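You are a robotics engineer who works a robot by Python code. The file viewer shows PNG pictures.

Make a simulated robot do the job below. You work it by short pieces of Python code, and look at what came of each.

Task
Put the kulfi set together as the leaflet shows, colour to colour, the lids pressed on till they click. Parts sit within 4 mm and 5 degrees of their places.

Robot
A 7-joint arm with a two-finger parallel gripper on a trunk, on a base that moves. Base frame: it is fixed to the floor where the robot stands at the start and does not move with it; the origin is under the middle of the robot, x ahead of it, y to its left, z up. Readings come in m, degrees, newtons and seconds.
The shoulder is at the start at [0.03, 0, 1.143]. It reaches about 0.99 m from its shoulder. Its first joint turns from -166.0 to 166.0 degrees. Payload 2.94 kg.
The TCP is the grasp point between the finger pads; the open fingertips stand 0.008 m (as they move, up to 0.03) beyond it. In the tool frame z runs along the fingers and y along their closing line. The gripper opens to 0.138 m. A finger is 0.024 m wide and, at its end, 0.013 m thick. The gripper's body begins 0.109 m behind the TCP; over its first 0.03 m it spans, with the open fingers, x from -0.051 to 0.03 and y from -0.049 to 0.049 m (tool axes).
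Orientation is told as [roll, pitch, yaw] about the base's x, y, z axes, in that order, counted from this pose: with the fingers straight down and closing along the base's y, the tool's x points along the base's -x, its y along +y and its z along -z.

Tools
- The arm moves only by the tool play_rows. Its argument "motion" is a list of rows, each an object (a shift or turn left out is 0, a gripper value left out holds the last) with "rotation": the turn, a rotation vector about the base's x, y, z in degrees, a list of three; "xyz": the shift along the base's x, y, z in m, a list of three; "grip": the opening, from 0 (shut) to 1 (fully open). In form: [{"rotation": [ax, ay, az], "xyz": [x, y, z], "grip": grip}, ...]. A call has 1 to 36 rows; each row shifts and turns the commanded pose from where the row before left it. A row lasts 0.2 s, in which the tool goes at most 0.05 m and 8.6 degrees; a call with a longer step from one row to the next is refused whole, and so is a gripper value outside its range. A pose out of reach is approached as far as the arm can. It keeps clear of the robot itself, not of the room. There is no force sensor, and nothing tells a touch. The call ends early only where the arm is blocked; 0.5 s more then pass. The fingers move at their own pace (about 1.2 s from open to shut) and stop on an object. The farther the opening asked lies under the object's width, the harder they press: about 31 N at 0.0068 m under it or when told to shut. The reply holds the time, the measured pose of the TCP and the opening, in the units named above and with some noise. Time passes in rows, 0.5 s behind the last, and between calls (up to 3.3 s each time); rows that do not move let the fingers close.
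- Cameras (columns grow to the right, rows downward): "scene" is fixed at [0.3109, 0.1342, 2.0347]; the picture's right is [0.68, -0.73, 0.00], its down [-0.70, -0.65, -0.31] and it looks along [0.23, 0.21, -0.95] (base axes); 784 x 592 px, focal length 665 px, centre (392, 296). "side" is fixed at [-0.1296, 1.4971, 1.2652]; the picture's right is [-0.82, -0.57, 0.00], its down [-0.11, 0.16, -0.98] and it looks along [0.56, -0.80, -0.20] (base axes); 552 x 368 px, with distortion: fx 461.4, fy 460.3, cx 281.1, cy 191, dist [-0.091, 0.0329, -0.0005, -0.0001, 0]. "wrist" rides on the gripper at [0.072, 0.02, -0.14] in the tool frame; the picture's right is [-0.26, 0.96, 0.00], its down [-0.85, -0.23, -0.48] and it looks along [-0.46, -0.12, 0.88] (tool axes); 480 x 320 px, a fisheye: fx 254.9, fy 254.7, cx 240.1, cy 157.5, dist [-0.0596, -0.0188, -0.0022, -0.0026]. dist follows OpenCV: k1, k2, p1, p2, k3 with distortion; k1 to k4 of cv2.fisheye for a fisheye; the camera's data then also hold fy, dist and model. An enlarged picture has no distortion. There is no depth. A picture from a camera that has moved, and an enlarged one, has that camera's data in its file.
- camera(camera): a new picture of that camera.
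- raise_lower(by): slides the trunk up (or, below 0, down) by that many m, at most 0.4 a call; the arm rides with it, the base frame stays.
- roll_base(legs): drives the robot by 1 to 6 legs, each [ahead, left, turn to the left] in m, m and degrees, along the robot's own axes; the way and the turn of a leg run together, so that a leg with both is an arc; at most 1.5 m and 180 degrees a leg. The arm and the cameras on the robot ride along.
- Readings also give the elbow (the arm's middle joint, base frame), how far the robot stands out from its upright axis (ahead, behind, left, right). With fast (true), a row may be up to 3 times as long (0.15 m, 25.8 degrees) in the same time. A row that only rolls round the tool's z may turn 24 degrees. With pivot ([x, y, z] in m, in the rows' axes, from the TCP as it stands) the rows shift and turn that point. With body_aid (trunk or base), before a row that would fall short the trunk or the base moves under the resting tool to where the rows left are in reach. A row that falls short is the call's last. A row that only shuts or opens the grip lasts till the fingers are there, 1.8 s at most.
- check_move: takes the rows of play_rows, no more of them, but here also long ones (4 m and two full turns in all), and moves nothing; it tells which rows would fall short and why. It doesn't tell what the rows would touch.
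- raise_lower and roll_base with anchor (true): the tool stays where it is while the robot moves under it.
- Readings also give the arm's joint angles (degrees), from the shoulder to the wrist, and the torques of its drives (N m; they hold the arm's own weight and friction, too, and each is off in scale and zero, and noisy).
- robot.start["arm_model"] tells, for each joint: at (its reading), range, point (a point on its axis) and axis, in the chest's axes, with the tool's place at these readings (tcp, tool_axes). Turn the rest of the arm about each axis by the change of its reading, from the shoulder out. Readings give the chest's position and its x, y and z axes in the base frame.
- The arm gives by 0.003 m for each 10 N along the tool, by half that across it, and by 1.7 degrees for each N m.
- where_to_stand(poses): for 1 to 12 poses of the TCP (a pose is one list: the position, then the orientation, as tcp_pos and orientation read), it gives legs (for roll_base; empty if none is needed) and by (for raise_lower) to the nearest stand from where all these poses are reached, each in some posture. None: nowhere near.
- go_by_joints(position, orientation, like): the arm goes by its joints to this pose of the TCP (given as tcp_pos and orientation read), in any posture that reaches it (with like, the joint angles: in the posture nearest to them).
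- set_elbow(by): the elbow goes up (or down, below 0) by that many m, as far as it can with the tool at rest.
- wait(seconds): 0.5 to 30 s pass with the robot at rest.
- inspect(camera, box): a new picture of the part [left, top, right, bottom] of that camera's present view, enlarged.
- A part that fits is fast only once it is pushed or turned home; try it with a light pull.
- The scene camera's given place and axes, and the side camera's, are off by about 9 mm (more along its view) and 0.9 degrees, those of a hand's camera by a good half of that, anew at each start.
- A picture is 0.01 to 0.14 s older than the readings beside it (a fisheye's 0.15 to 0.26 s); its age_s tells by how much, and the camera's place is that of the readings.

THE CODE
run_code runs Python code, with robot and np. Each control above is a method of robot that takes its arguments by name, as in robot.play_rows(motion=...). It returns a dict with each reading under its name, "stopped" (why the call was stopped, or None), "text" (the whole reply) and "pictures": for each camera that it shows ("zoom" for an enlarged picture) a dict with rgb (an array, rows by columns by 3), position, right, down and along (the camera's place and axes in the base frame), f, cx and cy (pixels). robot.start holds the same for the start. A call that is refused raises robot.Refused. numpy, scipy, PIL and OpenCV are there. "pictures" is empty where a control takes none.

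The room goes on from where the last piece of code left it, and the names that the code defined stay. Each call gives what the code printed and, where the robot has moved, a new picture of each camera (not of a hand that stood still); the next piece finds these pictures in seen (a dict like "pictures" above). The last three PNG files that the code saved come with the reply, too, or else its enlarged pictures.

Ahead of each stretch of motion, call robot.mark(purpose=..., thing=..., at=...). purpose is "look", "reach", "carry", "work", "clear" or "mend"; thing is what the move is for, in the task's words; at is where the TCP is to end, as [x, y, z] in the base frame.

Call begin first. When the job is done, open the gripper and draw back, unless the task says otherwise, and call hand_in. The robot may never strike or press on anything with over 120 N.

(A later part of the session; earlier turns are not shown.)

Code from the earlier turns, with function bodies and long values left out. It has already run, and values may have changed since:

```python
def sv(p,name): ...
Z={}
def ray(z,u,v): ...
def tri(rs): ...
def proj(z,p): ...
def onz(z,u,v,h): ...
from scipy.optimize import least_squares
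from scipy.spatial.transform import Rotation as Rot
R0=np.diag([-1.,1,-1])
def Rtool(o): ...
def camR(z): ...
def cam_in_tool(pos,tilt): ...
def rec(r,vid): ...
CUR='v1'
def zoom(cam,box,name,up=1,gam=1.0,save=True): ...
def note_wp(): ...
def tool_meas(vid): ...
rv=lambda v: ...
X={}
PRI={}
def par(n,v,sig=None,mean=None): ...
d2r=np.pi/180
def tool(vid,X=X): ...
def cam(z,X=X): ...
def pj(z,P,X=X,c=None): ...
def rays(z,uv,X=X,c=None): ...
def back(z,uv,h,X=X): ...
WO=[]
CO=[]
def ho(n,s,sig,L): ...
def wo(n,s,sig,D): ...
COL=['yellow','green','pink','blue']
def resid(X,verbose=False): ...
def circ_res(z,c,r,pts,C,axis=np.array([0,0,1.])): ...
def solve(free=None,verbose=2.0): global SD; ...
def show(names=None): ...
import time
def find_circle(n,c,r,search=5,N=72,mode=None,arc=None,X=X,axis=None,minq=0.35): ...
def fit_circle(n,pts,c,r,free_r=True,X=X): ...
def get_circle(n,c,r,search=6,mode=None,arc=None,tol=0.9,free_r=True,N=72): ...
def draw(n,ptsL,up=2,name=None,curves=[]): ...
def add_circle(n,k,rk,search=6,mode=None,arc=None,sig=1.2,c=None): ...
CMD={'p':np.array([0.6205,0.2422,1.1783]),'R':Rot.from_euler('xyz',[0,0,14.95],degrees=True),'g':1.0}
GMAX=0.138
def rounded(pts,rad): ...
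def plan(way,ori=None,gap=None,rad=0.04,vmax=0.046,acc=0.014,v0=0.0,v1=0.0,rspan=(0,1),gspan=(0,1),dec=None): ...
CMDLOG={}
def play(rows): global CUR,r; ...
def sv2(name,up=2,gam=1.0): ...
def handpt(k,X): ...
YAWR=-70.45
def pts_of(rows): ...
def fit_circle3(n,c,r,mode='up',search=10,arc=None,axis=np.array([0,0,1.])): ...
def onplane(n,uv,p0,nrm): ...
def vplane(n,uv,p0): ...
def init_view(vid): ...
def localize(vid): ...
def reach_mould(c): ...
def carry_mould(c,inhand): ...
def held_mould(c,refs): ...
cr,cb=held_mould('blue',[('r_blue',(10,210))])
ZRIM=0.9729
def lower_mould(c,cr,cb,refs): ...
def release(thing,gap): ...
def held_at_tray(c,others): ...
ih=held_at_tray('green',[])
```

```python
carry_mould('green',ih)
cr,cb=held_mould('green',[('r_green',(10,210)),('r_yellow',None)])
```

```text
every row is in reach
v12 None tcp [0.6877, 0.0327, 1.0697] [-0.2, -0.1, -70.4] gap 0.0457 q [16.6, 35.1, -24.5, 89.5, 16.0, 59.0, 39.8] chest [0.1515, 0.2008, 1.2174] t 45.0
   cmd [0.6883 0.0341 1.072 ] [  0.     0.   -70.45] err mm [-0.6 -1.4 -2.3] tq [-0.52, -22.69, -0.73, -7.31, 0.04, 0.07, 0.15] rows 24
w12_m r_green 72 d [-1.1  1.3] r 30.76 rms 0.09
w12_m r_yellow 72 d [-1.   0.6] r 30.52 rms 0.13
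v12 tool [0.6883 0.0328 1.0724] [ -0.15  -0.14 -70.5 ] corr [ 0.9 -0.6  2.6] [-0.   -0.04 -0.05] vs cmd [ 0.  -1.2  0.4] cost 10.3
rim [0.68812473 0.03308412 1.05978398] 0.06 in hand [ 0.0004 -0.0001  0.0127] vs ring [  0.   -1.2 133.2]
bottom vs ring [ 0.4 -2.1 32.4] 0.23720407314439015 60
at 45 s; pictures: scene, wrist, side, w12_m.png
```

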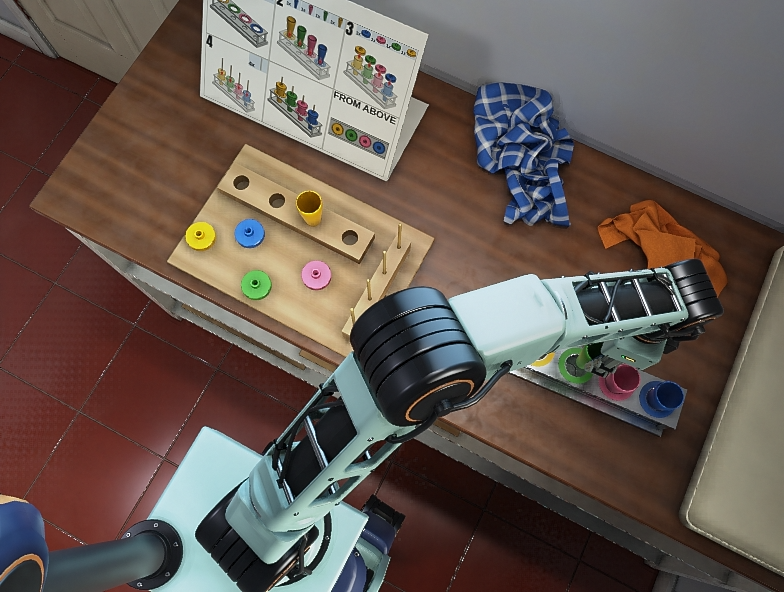

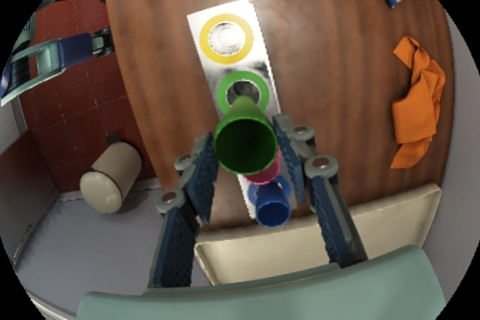

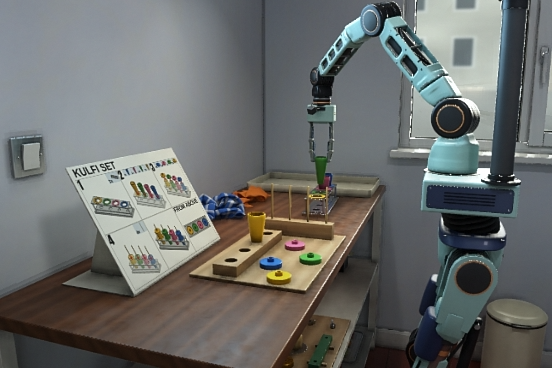

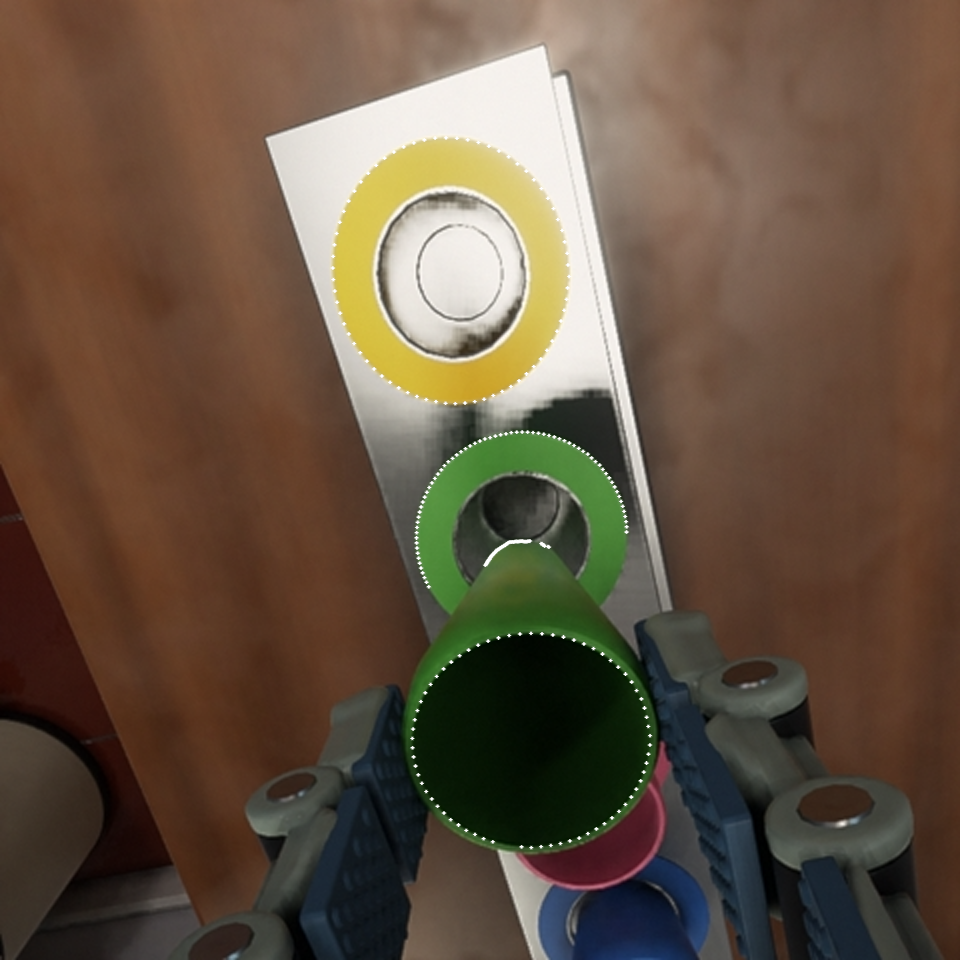

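```python
def localize(vid,rs=0.0003):
    key='T'+vid; co=[o for o in CO if Z[o[0]]['vid']==vid and Z[o[0]]['cam']=='wrist']; wo_=[o for o in WO if Z[o[0]]['vid']==vid and Z[o[0]]['cam']=='wrist']
    def f(x):
        Y=dict(X); Y[key]=x[:6]; out=[x[:6]/PRI[key][1],x[6:]/rs]
        for i,(n,k,rk,pts,s) in enumerate(co): out.append(circ_res(Z[n],X[k],X[rk][0]+x[6+i],pts,cam(Z[n],Y))/s)
        for n,k,uv,s in wo_: out.append((pj(Z[n],X[k],Y)[0]-uv)/s)
        return np.concatenate(out)
    s=least_squares(f,np.r_[X[key],np.zeros(len(co))],loss='soft_l1',f_scale=2,x_scale=0.001); X[key]=s.x[:6]
    p,R=tool(vid); print(vid,'tool',p.round(4),Rot.from_matrix(R@R0).as_euler('xyz',degrees=True).round(2),'corr',(s.x[:3]*1000).round(1),(s.x[3:6]/d2r).round(2),'dr',(s.x[6:]*1000).round(2),'vs cmd',((p-CMDLOG[vid]['p'])*1000).round(1),'cost',round(s.cost,1))
    return p,R
p,R=localize(CUR); cr=p+R@np.array([0.0004,-0.0001,0.0127]); print(cr-X['r_green'])
lower_mould('green',cr,cr+[0,-0.0002,0],[('r_green',(50,170)),('r_yellow',None)])
```

```text
v12 tool [0.6883 0.0328 1.0707] [ -0.15  -0.17 -70.5 ] corr [ 0.9 -0.6  0.8] [-0.03 -0.05 -0.04] dr [ 0.13 -0.35] vs cmd [-0.  -1.3 -1.3] cost 5.1
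[-6.46364441e-05 -1.24505567e-03  1.31414706e-01]
v13 None tcp [0.6888, 0.0332, 0.9867] [-0.2, 0.0, -70.4] gap 0.0457 q [18.4, 42.2, -21.9, 92.5, 19.2, 49.0, 37.5] chest [0.1514, 0.2007, 1.2174] t 46.9
   cmd [0.6884 0.0354 0.9873] [  0.     0.   -70.45] err mm [ 0.4 -2.2 -0.6] tq [-0.17, -23.1, -0.64, -6.48, 0.04, 0.15, 0.13] rows 8
w13_m r_green 72 d [-0.4 -0.1] r 30.83 rms 0.13
w13_m r_yellow 72 d [-0.3 -0.4] r 30.81 rms 0.13
v13 tool [0.6891 0.0338 0.9863] [-2.000e-01 -5.000e-02 -7.042e+01] corr [0.3 0.4 0.2] [ 0.02 -0.01 -0.03] dr [ 0.1  -0.12] vs cmd [ 0.8 -1.7 -1. ] cost 1.4
rim [0.68888357 0.0340979  0.97375159] 0.04 in hand [ 0.0004 -0.0001  0.0126] vs ring [ 0.8 -0.2 47.2]
at 47 s; pictures: scene, wrist, side, w13_m.png
```

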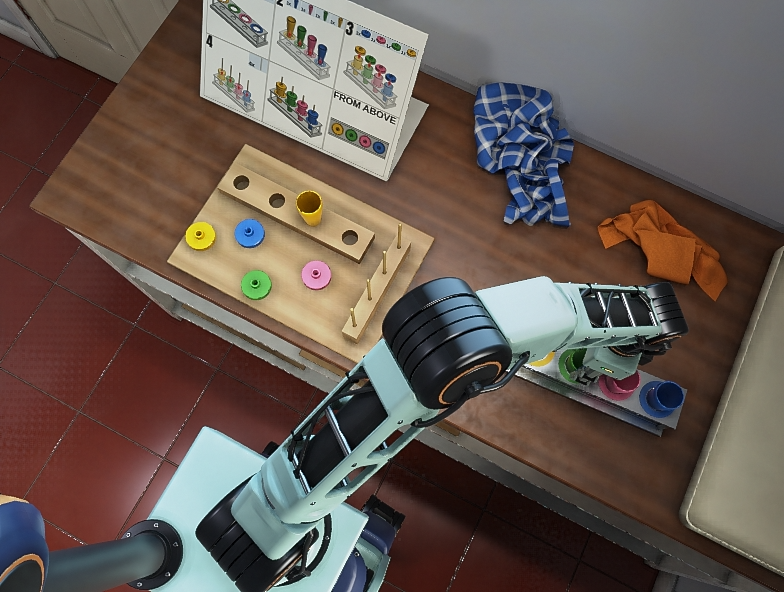

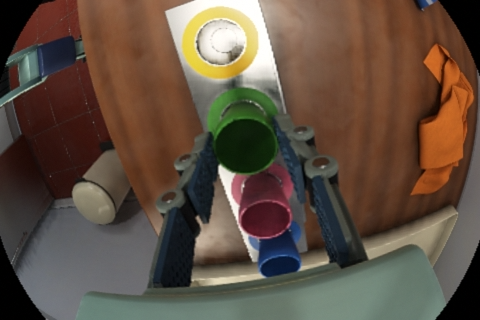

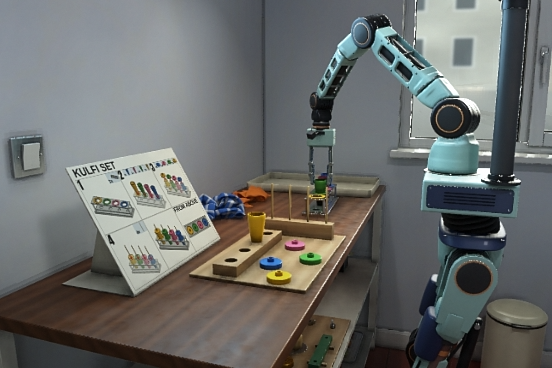

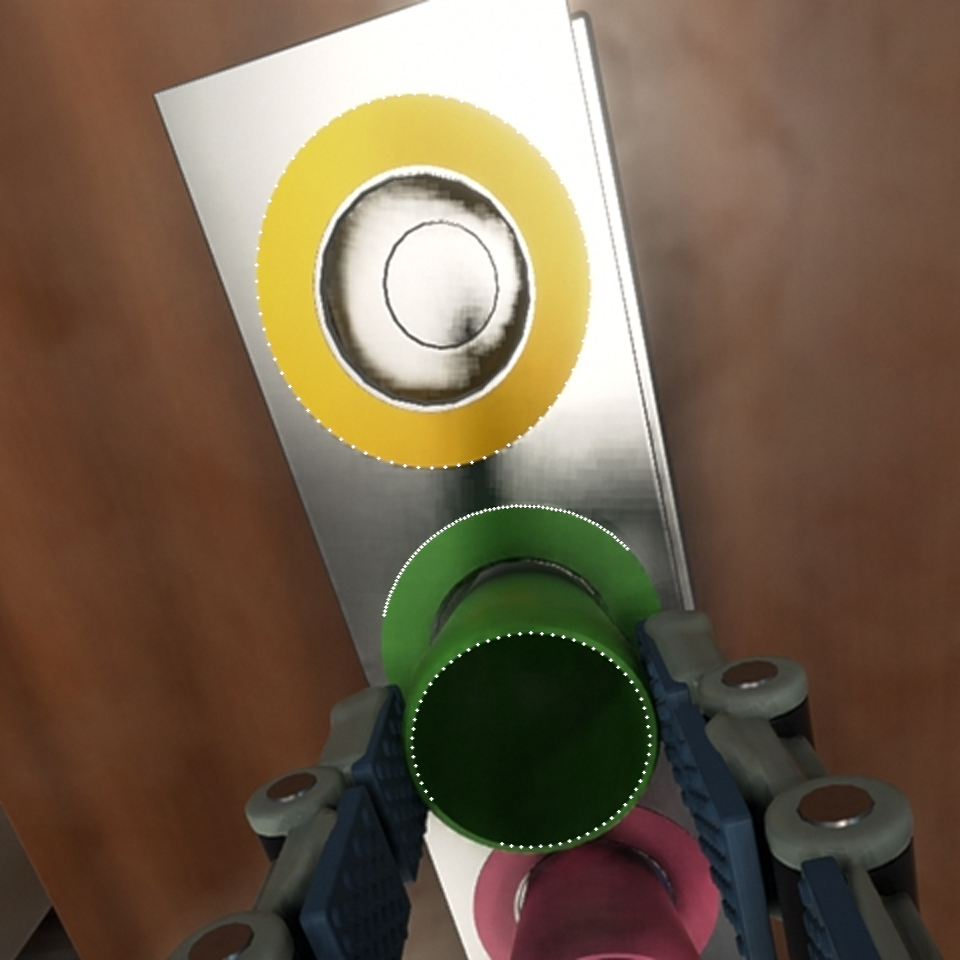

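```python
release('green mould',0.066)
CMD['p']=CMD['p']+np.array([0.0007,-0.0014,-0.0011])
reach_mould('yellow')
ih=held_at_tray('yellow',[])
```

```text
v14 None tcp [0.6887, 0.0332, 0.9866] [-0.2, 0.0, -70.4] gap 0.0656 q [18.4, 42.2, -21.9, 92.6, 19.2, 49.0, 37.5] chest [0.1514, 0.2007, 1.2174] t 47.4
   cmd [0.6884 0.0354 0.9873] [  0.     0.   -70.45] err mm [ 0.3 -2.2 -0.7] tq [-0.62, -23.06, -0.8, -6.76, -0.01, 0.12, 0.21] rows 1
every row is in reach
v15 None tcp [0.5791, 0.562, 0.9808] [0.1, 0.0, -74.0] gap 0.0454 q [-37.3, 41.1, -14.9, 93.6, 13.4, 47.1, 105.6] chest [0.1514, 0.2007, 1.2174] t 52.9
   cmd [0.5795 0.5628 0.982 ] [  0.   0. -74.] err mm [-0.4 -0.8 -1.2] tq [-0.58, -22.95, -0.1, -6.83, 0.0, 0.08, 0.19] rows 21
v15 tool [0.5792 0.563  0.9809] [ 4.000e-02 -4.000e-02 -7.404e+01] corr [0. 0. 0.] [0. 0. 0.] dr [] vs cmd [-0.3  0.2 -1.1] cost 0.0
rim [0.57954021 0.56187256 0.96845156] 0.026620205156687057 in hand [-1.11735726e-03 -1.90628972e-05  1.24656766e-02]
at 53 s; pictures: scene, wrist, side, w15_m.png
```

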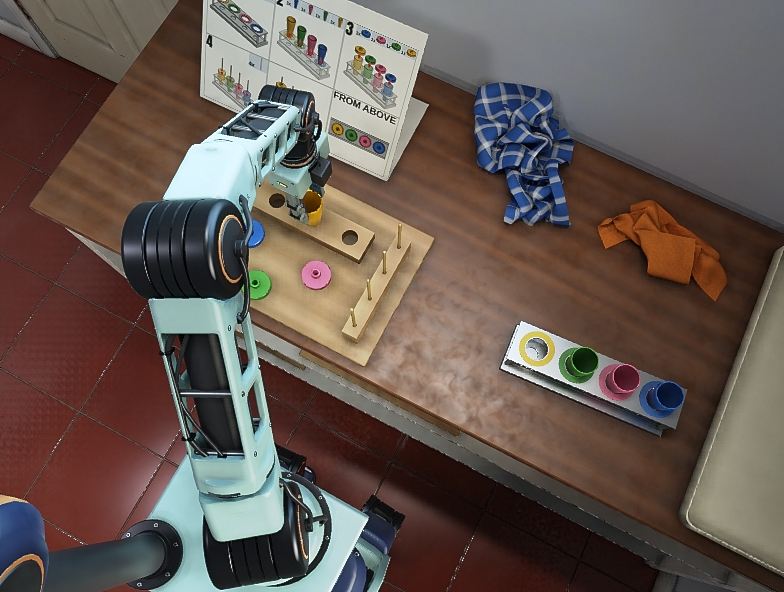

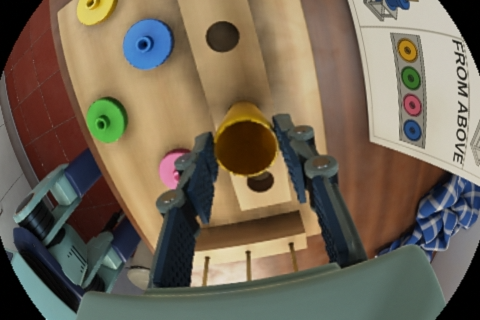

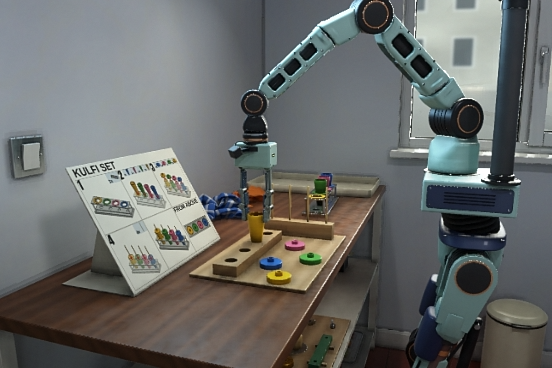

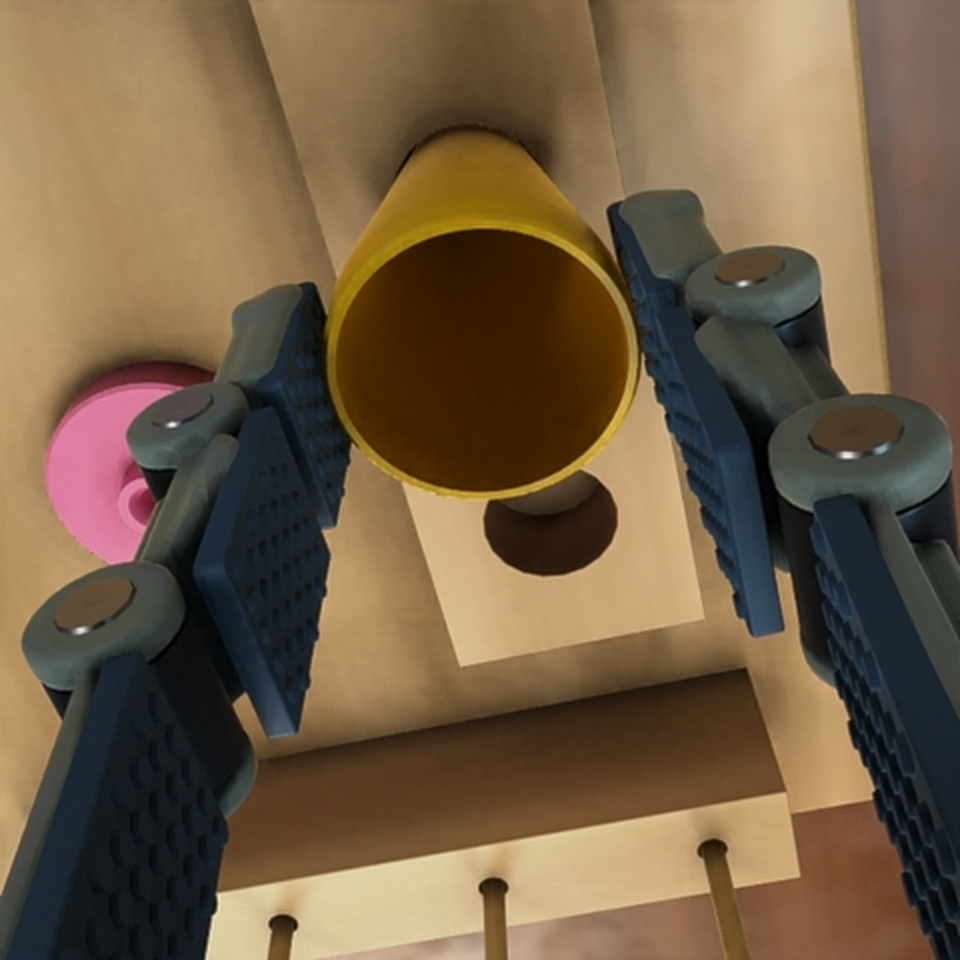

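```python
zoom('wrist',[70,0,190,150],'w15_l',2); zoom('scene',[490,305,700,445],'c15_rack')
carry_mould('yellow',ih)
cr,cb=held_mould('yellow',[('r_yellow',(10,210))])
```

```text
every row is in reach
v16 None tcp [0.6637, 0.1036, 1.072] [0.0, 0.1, -70.3] gap 0.0454 q [6.6, 29.3, -27.0, 99.4, 15.8, 55.1, 45.4] chest [0.1515, 0.2007, 1.2174] t 57.1
   cmd [0.6636 0.1033 1.072 ] [  0.     0.   -70.45] err mm [0.1 0.3 0. ] tq [-0.55, -19.72, -0.54, -7.22, 0.03, 0.08, 0.18] rows 19
w16_m r_yellow 72 d [-0.3  0.3] r 30.87 rms 0.12
v16 tool [0.6644 0.1034 1.0716] [-3.000e-02  4.000e-02 -7.024e+01] corr [ 0.2 -0.2  0.1] [-0.01 -0.01  0.  ] dr [-0.05] vs cmd [ 0.8  0.1 -0.4] cost 0.4
rim [0.66476865 0.10239664 1.05915181] 0.02 in hand [-0.0011  0.      0.0124] vs ring [  0.8   0.2 132.6]
bottom vs ring [ 0.3 -0.4 31.8] 0.3146966823222192 58
at 57 s; pictures: scene, wrist, side, w15_l.png, c15_rack.png, w16_m.png
```

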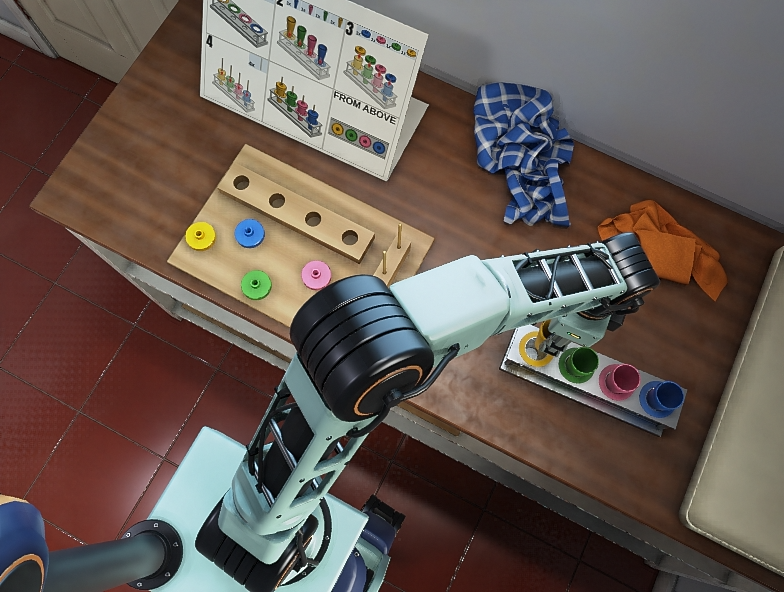

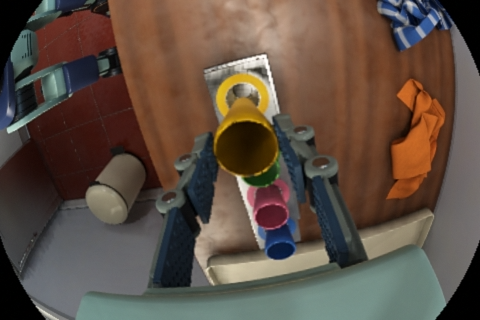

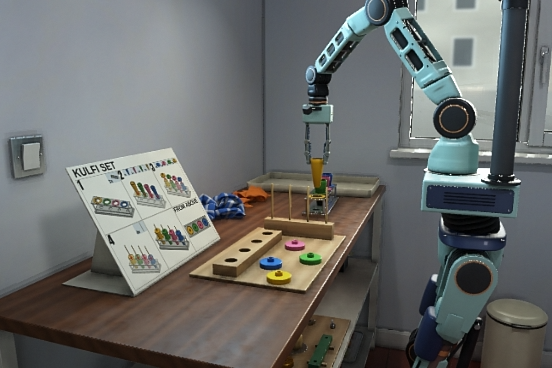

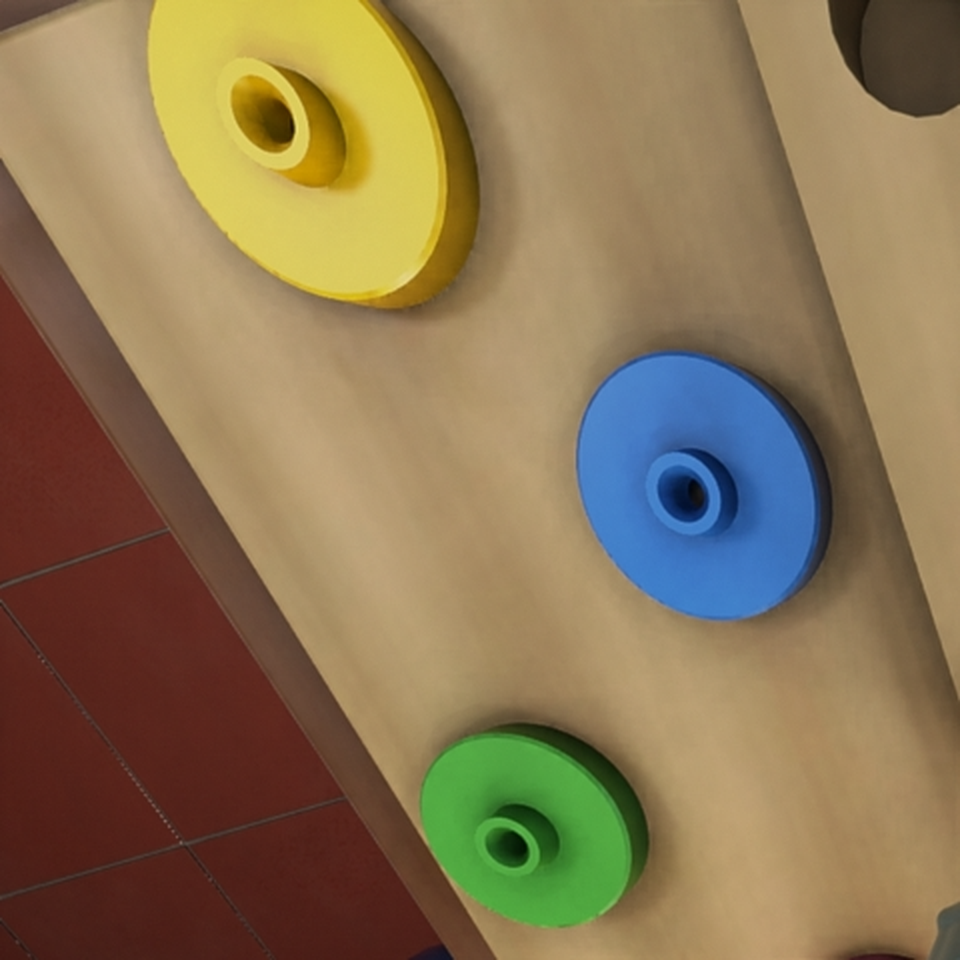

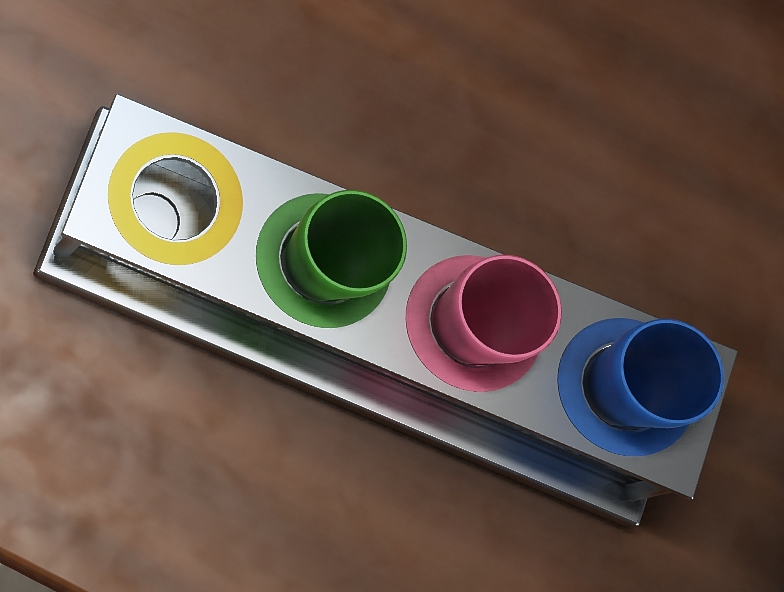

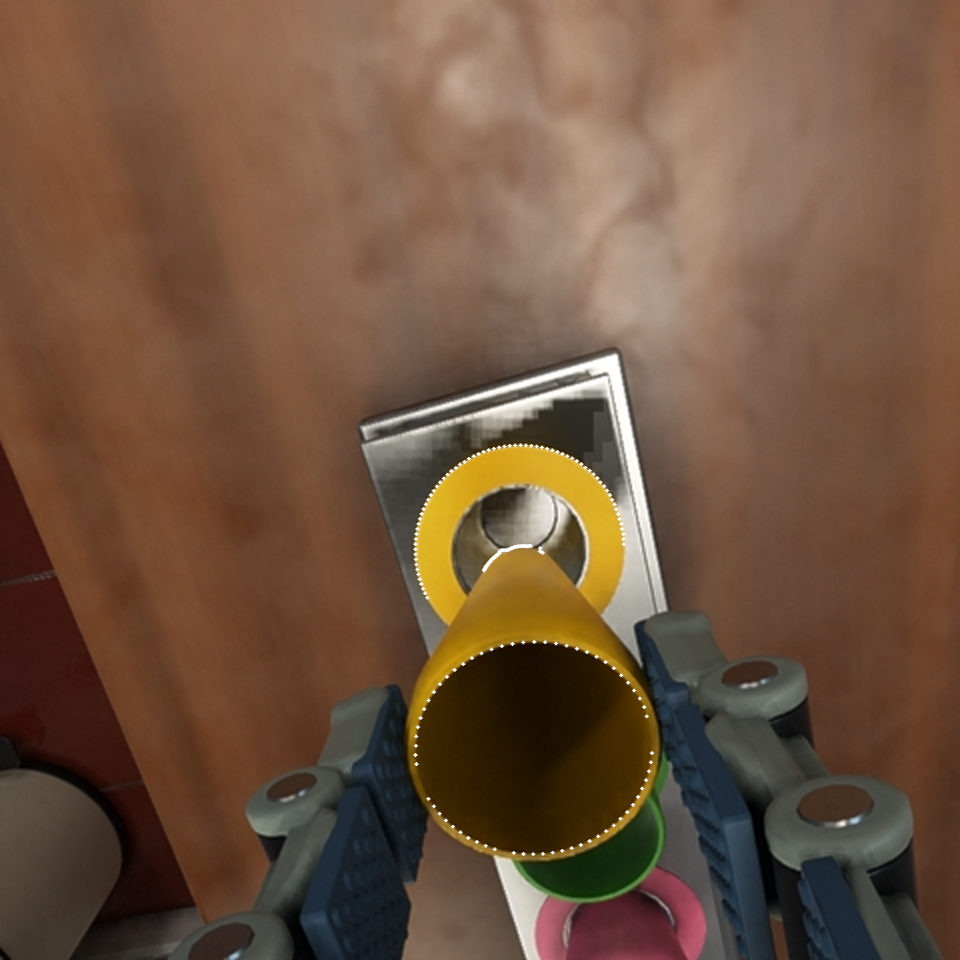

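```python
dd=np.array([0.0006,-0.0003,0])
lower_mould('yellow',cr+dd,cb+dd+[0,0.0005,0],[('r_yellow',(50,170))])
zoom('side',[240,225,332,291],'s17_l',2,0.8)
zoom('side',[275,163,367,224],'s17_m',2,0.7);
```

```text
v17 None tcp [0.6625, 0.1033, 0.9867] [0.1, 0.1, -70.3] gap 0.0454 q [9.2, 37.0, -23.5, 102.9, 20.2, 44.3, 42.0] chest [0.1515, 0.2007, 1.2174] t 59.2
   cmd [0.6625 0.1035 0.9861] [  0.     0.   -70.45] err mm [-0.  -0.2  0.6] tq [-0.65, -20.32, -0.81, -6.4, -0.08, 0.24, 0.25] rows 9
w17_m r_yellow 72 d [-0.1  0.7] r 30.73 rms 0.1
v17 tool [0.6625 0.1036 0.9863] [ 6.000e-02  4.000e-02 -7.029e+01] corr [-0.  -0.4  0.2] [-0.01  0.   -0.  ] dr [-0.01] vs cmd [-0.   0.1  0.1] cost 0.6
rim [0.66291603 0.10259389 0.97386988] 0.05 in hand [-0.0011  0.      0.0124] vs ring [-1.1  0.4 47.3]
at 59 s; pictures: scene, wrist, side, w17_m.png, s17_l.png, s17_m.png
```

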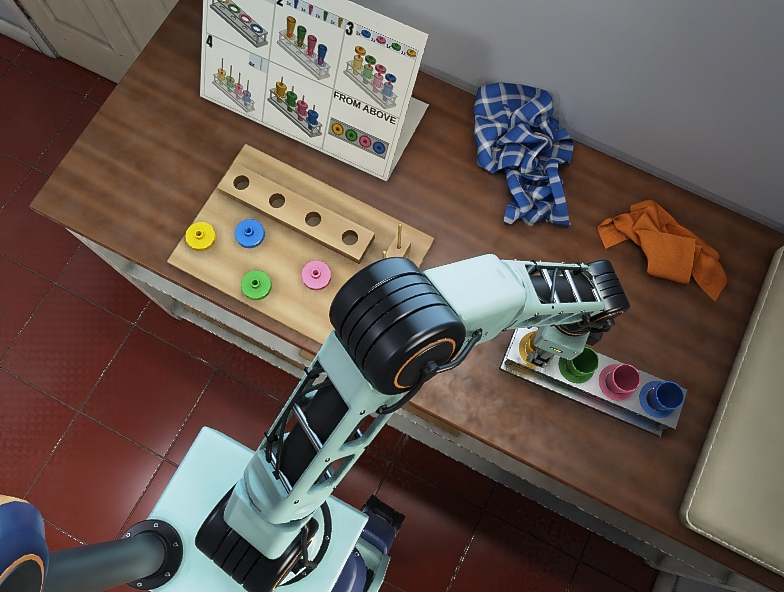

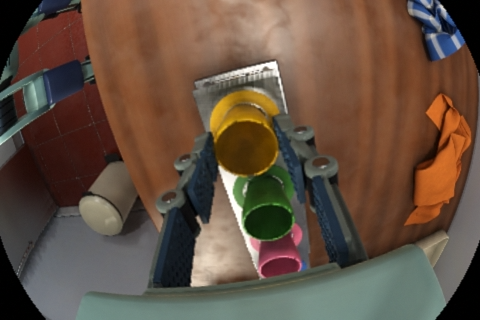

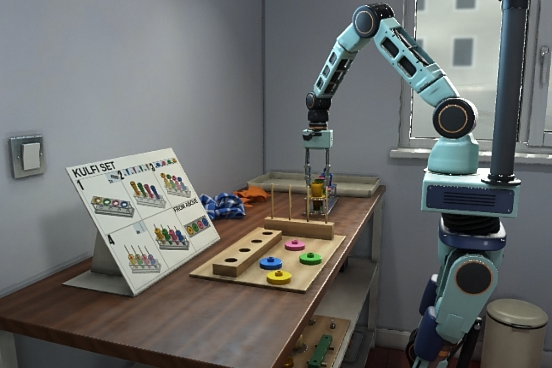

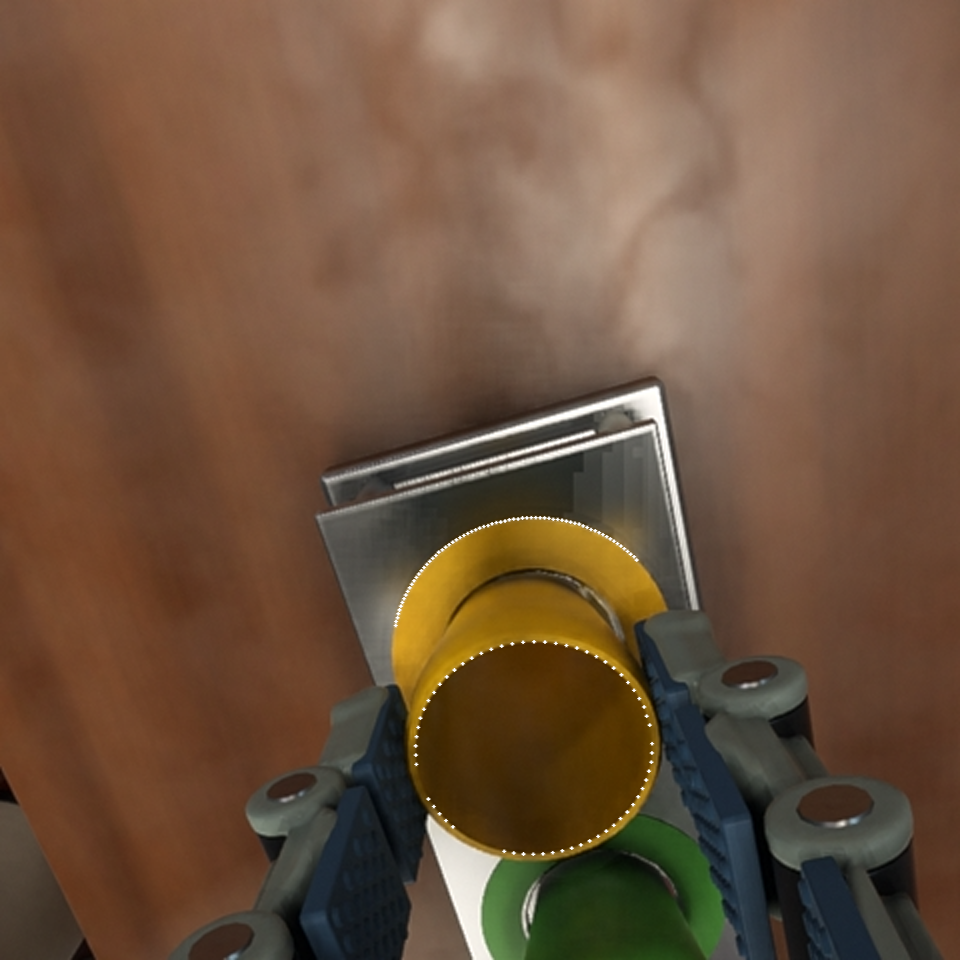

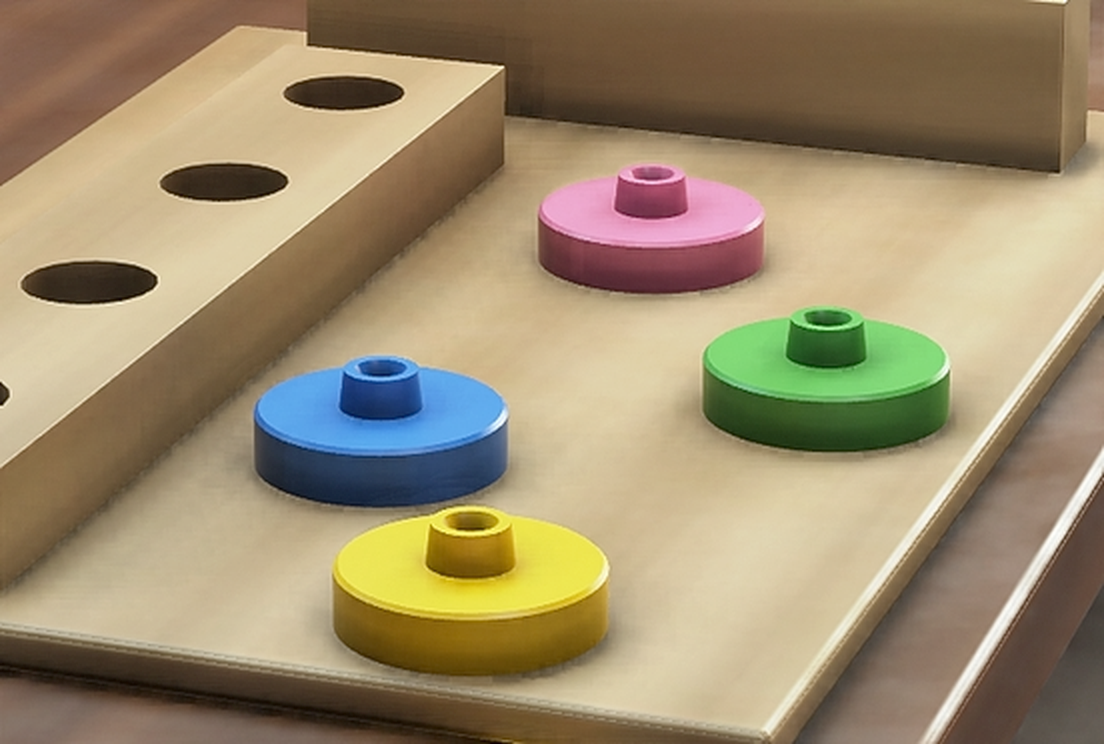

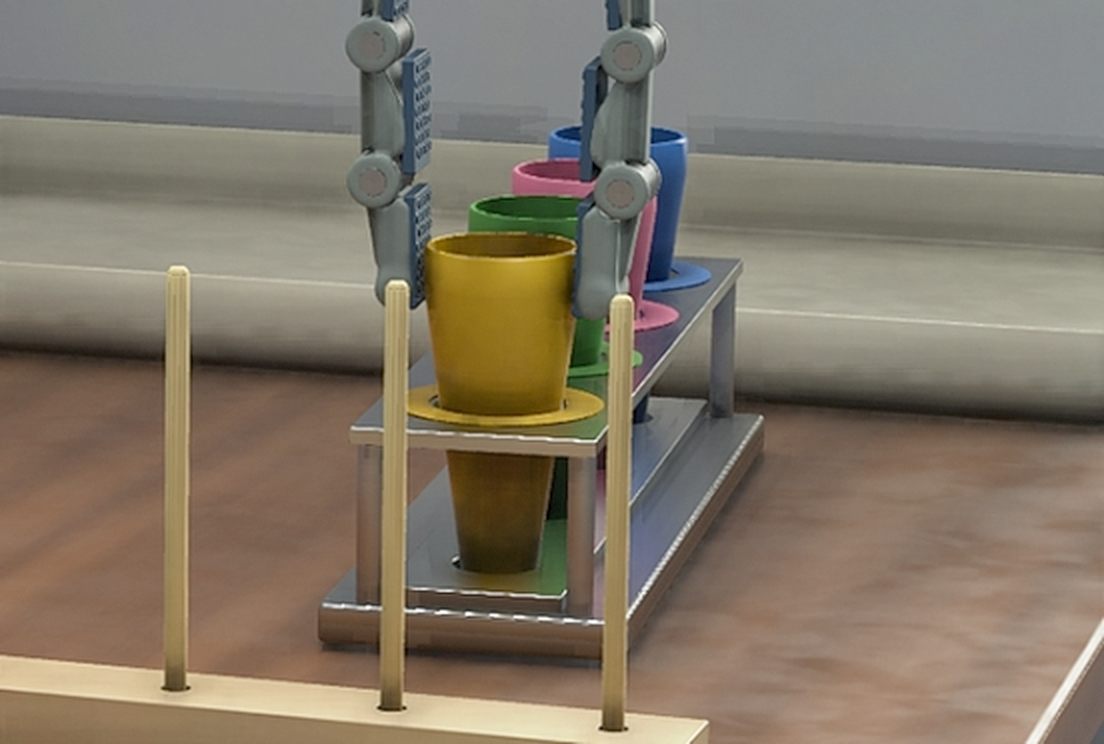

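```python
wo('w15_l',2,1.0,{'l_yellow':(263,113),'l_blue':(684,492),'l_green':(507,845)})
wo('w3_l',1,1.0,{'l_green':(161,224),'l_pink':(405,382)})
wo('s17_l',2,0.8,{'l_pink':(652,173),'l_green':(827,317),'l_blue':(381,367),'l_yellow':(471,521)})
CO[:]=[(n,k,rk,(p[::2] if len(p)>40 else p),(s if rk!='Rring' else 2.0)) for n,k,rk,p,s in CO]
t=time.time(); solve(verbose=2.5); print(time.time()-t)
show(['scene','side','wrist','pad','F3','Rring','Rrim']+['l_'+c for c in COL]+['r_'+c for c in COL]+['s0','s1','s2','s3','h0','h3','blk_cb'])
for c,(l,rr,bot,top) in {'yellow':((332,590),(609,592),(471,675),(471,616)),'blue':((254,430),(508,432),(381,506),(381,453)),'green':((703,380),(950,383),(826,451),(826,400)),'pink':((538,232),(765,234),(651,293),(651,247))}.items():
    Q=vplane('s17_l',np.array([l,rr])/2,X['l_'+c]); D=np.linalg.norm((Q[0]-Q[1])[:2])
    o=cam(Z['s17_l'])[0]; u=(o-X['l_'+c])[:2]; u/=np.linalg.norm(u)
    B=vplane('s17_l',np.array([bot,top])/2,X['l_'+c]+np.r_[u*D/2,0]); print(c,'dia',round(D,4),'bottom z, top edge z',B[:,2].round(4))
for n,c in(('w7_l','yellow'),('w7_l','blue'),('w15_l','blue'),('w2_l','green'),('w2_l','pink')):
    g=get_circle(n,X['l_'+c],0.005,5,'up'); print(n,c,'funnel r',round(g[2],5),((g[1]-X['l_'+c])*1000).round(2),g[3])
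```

```text
cost 106.8 n 1891
wr_fR ('cap2', 1) [6.6 0.8]
si_grip2 ('tip', 1, -1) [-4.1  0. ]
w12_m r_yellow circle rms 0.67
18.050561904907227
scene [ 1.4 -3.   6.3] [-1.42  0.61 -0.04] sd [1.1 1.1 1. ] [0.05 0.06 0.04]
side [  1.8 -11.7  -5.5] [-0.25 -0.17 -0.57] sd [1.5 1.2 1.6] [0.05 0.06 0.05]
wrist [ 3.8 -4.2 -4.4] [-0.16  0.01  0.05] sd [0.3 0.2 0.6] [0.05 0.06 0.04]
pad [ 0.0119  0.07    0.0081 -0.0253] sd [0.1 0.2 0.5 0.6]
F3 [-0.0466  0.0217] sd [0.2 0.3]
Rring [0.0309] sd [0.1]
Rrim [0.0209] sd [0.]
l_yellow [0.4155 0.698  0.89  ] sd [0.5 0.5 0.7]
l_green [0.42   0.5537 0.89  ] sd [0.4 0.4 0.7]
l_pink [0.5085 0.4866 0.89  ] sd [0.4 0.4 0.7]
l_blue [0.4817 0.6358 0.8901] sd [0.4 0.5 0.7]
r_yellow [0.6637 0.1022 0.9263] sd [0.2 0.3 0.7]
r_green [0.6878 0.0345 0.9263] sd [0.2 0.3 0.7]
r_pink [ 0.7118 -0.0333  0.9263] sd [0.3 0.3 0.7]
r_blue [ 0.7358 -0.1012  0.9263] sd [0.3 0.4 0.7]
s0 [0.6418 0.4038 1.0185] sd [0.4 0.4 0.7]
s1 [0.5888 0.3896 1.0186] sd [0.3 0.4 0.7]
s2 [0.5357 0.3756 1.0186] sd [0.3 0.4 0.7]
s3 [0.4824 0.3616 1.0185] sd [0.4 0.4 0.7]
h0 [0.6421 0.4038 0.9136] sd [0.4 0.4 0.7]
h3 [0.4824 0.3617 0.9135] sd [0.4 0.5 0.7]
blk_cb [0.58   0.4452 0.8682] sd [0.5 0.5 0.9]
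yellow dia 0.0545 bottom z, top edge z [0.8693 0.8812]
blue dia 0.0542 bottom z, top edge z [0.8694 0.881 ]
green dia 0.0542 bottom z, top edge z [0.8691 0.8807]
pink dia 0.0544 bottom z, top edge z [0.8692 0.8804]
w7_l yellow funnel r 0.0055 [-0.17 -0.18  0.  ] 0.26201200673187913
w7_l blue funnel r 0.0055 [-0.03 -0.3   0.  ] 0.20384582424822836
w15_l blue funnel r 0.00547 [-0.23 -0.47  0.  ] 0.0840379102131477
w2_l green funnel r 0.0055 [-0.22 -0.38  0.  ] 0.22823378528271654
w2_l pink funnel r 0.0054 [-0.04 -0.43  0.  ] 0.1719238081928327
at 59 s; pictures: none, as the robot has not moved
```

```python
release('yellow mould',0.066)
def reach_lid(c,yaw,z=0.9008):
    p0=CMD['p'].copy(); tgt=np.r_[X['l_'+c][:2],z]
    s=(0.42-p0[1])/(tgt[1]-p0[1]); mid=p0+(tgt-p0)*s
    way=[[p0[0],p0[1],1.07],[mid[0],mid[1],1.075],[tgt[0],tgt[1],1.0 if c!='pink' else 1.04],tgt]
    rows=plan(way,[0,0,yaw],0.071,rad=[0.07,0.05,0.05],rspan=(0.15,0.85),gspan=(0,0.3),dec=0.006)
    t=robot.check_move(motion=rows)['text']; print(t); assert 'every row' in t
    robot.mark(purpose='reach',thing=c+' lid',at=tgt.tolist())
    return rows
rows=reach_lid('blue',-15.0); print(pts_of(rows).round(3))
play(rows)
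def lid_pose(n,c0,search=8):
    # boss funnel edge, of known radius, gives the boss top
    g=get_circle(n,c0,0.0055,search,'up',free_r=True); return g
n='w%s_l'%CUR[1:]; zoom('wrist',[175,60,325,200],n,2); init_view(CUR); p,R=tool(CUR); print(p)
zoom('side',[225,222,317,283],'s19_l',2,0.8);
```

```text
v18 None tcp [0.6625, 0.1033, 0.9867] [0.1, 0.1, -70.3] gap 0.0655 q [9.2, 37.0, -23.5, 102.9, 20.2, 44.3, 42.0] chest [0.1514, 0.2007, 1.2174] t 60.0
   cmd [0.6625 0.1035 0.9861] [  0.     0.   -70.45] err mm [-0.  -0.2  0.6] tq [-0.71, -20.61, -0.8, -6.54, -0.01, 0.16, 0.2] rows 1
every row is in reach
[[0.663 0.103 0.995]
 [0.662 0.105 1.017]
 [0.658 0.118 1.05 ]
 [0.645 0.155 1.07 ]
 [0.63  0.198 1.071]
 [0.616 0.241 1.072]
 [0.601 0.284 1.073]
 [0.587 0.327 1.074]
 [0.572 0.37  1.074]
 [0.557 0.413 1.072]
 [0.543 0.455 1.063]
 [0.529 0.496 1.048]
 [0.515 0.537 1.034]
 [0.502 0.577 1.02 ]
 [0.49  0.611 1.005]
 [0.483 0.631 0.979]
 [0.482 0.636 0.952]
 [0.482 0.636 0.931]
 [0.482 0.636 0.915]
 [0.482 0.636 0.905]
 [0.482 0.636 0.901]]
v19 None tcp [0.4816, 0.6363, 0.9007] [-0.2, 0.1, -15.3] gap 0.0707 q [-42.1, 48.0, -3.1, 95.6, 4.1, 36.7, 66.9] chest [0.1514, 0.2008, 1.2174] t 64.6
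   cmd [0.4817 0.6358 0.9008] [  0.   0. -15.] err mm [-0.1  0.5 -0.1] tq [-0.66, -24.28, 1.09, -5.7, -0.01, 0.02, 0.2] rows 21
[0.48201124 0.63688424 0.90057186]
at 65 s; pictures: scene, wrist, side, w19_l.png, s19_l.png
```

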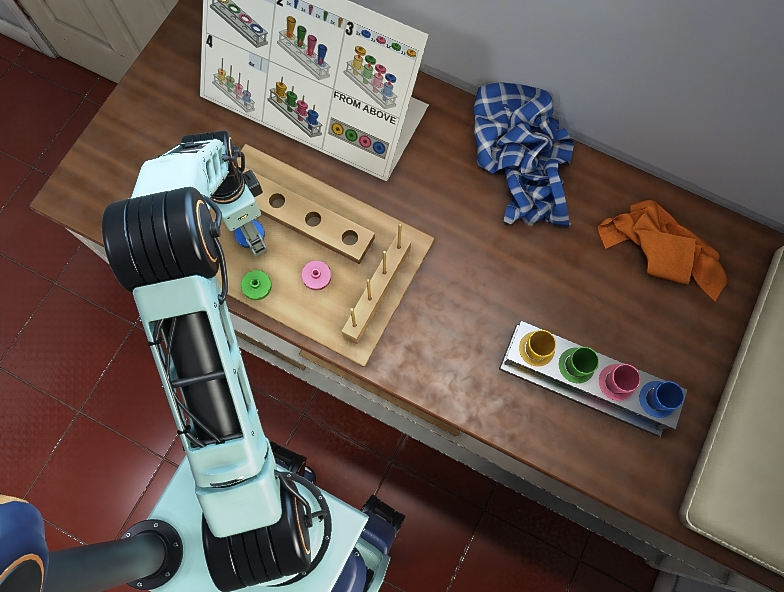

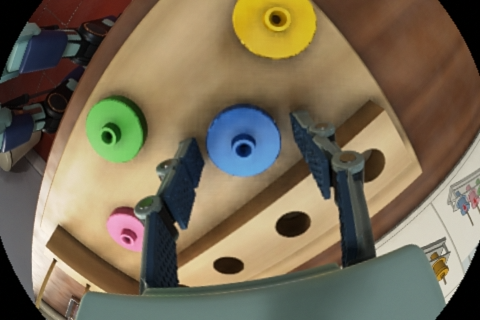

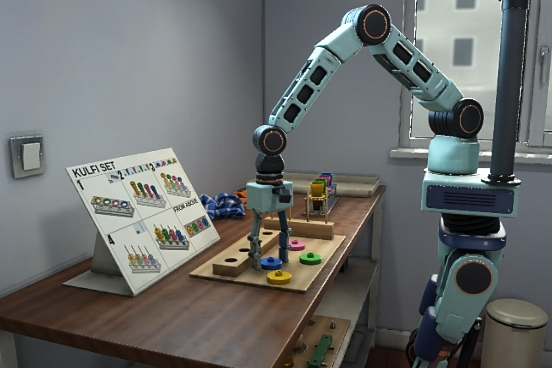

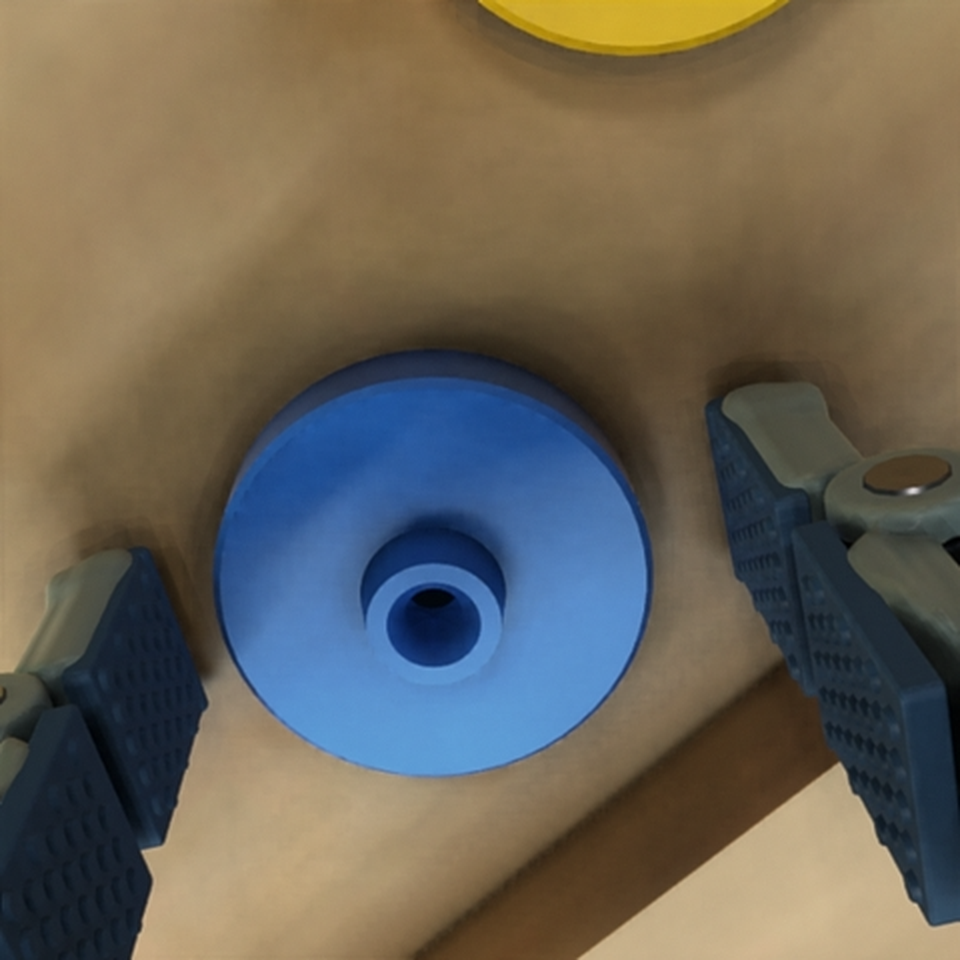

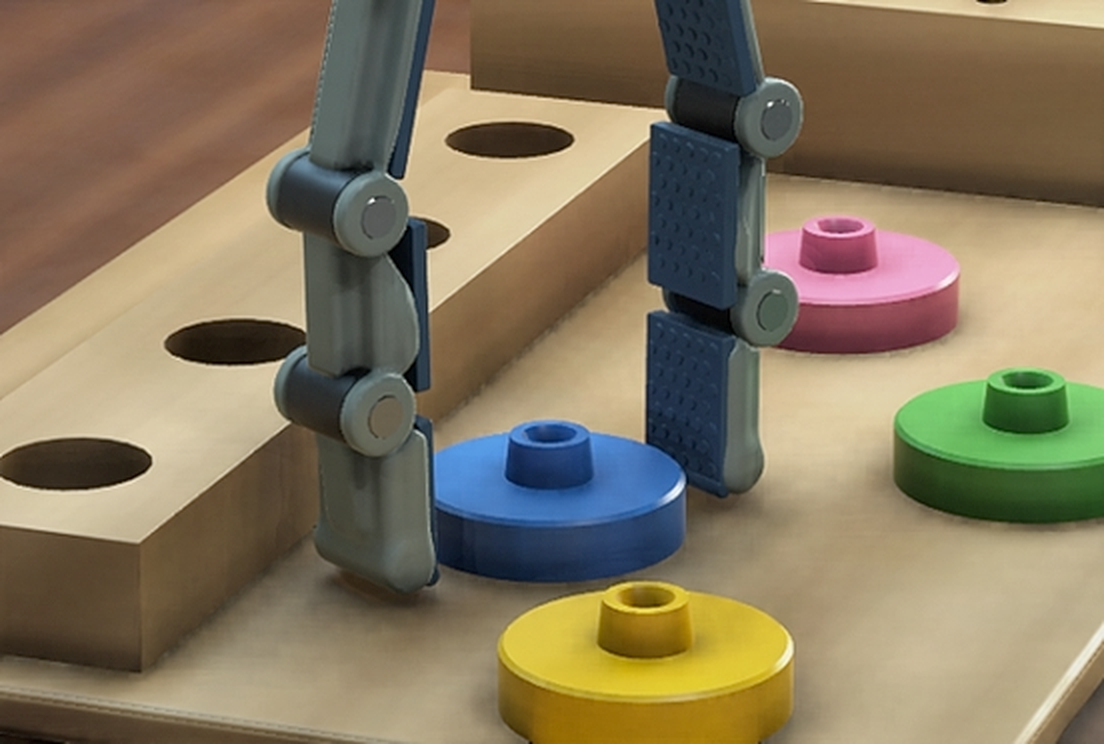

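```python
par('Rfun',[0.0055],0.0001)
zoom('wrist',[220,0,330,70],'w19_y',save=False); zoom('wrist',[75,90,160,170],'w19_g',save=False)
for n,c in(('w19_l','blue'),('w19_y','yellow'),('w19_g','green')): add_circle(n,'l_'+c,'Rfun',9,'up',sig=2.0)
p,R=localize(CUR,0.0001); print('lid in hand',R.T@(X['l_blue']-p))
g=get_circle('w19_l',X['l_blue']-[0,0,0.0085],0.0265,8,None); print('top face',g[1:],len(g[0]))
zoom('scene',[505,315,695,430],'c19_rack')
RIM={}
for c in COL:
    g=get_circle('c19_rack',np.r_[X['r_'+c][:2],0.9730],0.021,6,'up'); RIM[c]=g[1]; print(c,((g[1]-X['r_'+c])*1000).round(2),round(g[2],5),round(g[3],2))
    g=get_circle('c19_rack',X['r_'+c],0.031,5,'satdown',arc=(90,260),free_r=False); print('    ring',((g[1]-X['r_'+c])*1000).round(2))
```

```text
w19_l l_blue 66 d [ 0.3 -0.7] r 5.54 rms 0.05
w19_y l_yellow 68 d [ 0.3 -0.7] r 5.57 rms 0.09
w19_g l_green 70 d [ 0.4 -0.6] r 5.54 rms 0.18
v19 tool [0.4817 0.6376 0.9007] [ -0.19   0.17 -15.31] corr [-0.3  0.7  0.1] [ 0.   -0.01 -0.01] dr [0.03 0.06 0.04] vs cmd [-0.   1.8 -0.1] cost 1.7
lid in hand [-0.00051122 -0.00168435  0.01062883]
top face (array([0.48100067, 0.63569185, 0.88157113]), np.float64(0.026788593878432083), np.float64(0.40785276065465603)) 44
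yellow [-1.26  0.63 46.74] 0.0209 0.13
    ring [0.12 0.13 0.  ]
green [ 0.29 -0.66 46.72] 0.02092 0.11
    ring [ 0.12 -0.06  0.  ]
pink [-0.51 -0.05 46.7 ] 0.02092 0.12
    ring [-0.07 -0.04  0.  ]
blue [ 0.91 -0.68 46.7 ] 0.02093 0.09
    ring [-0.05 -0.06  0.  ]
at 65 s; pictures: c19_rack.png
```

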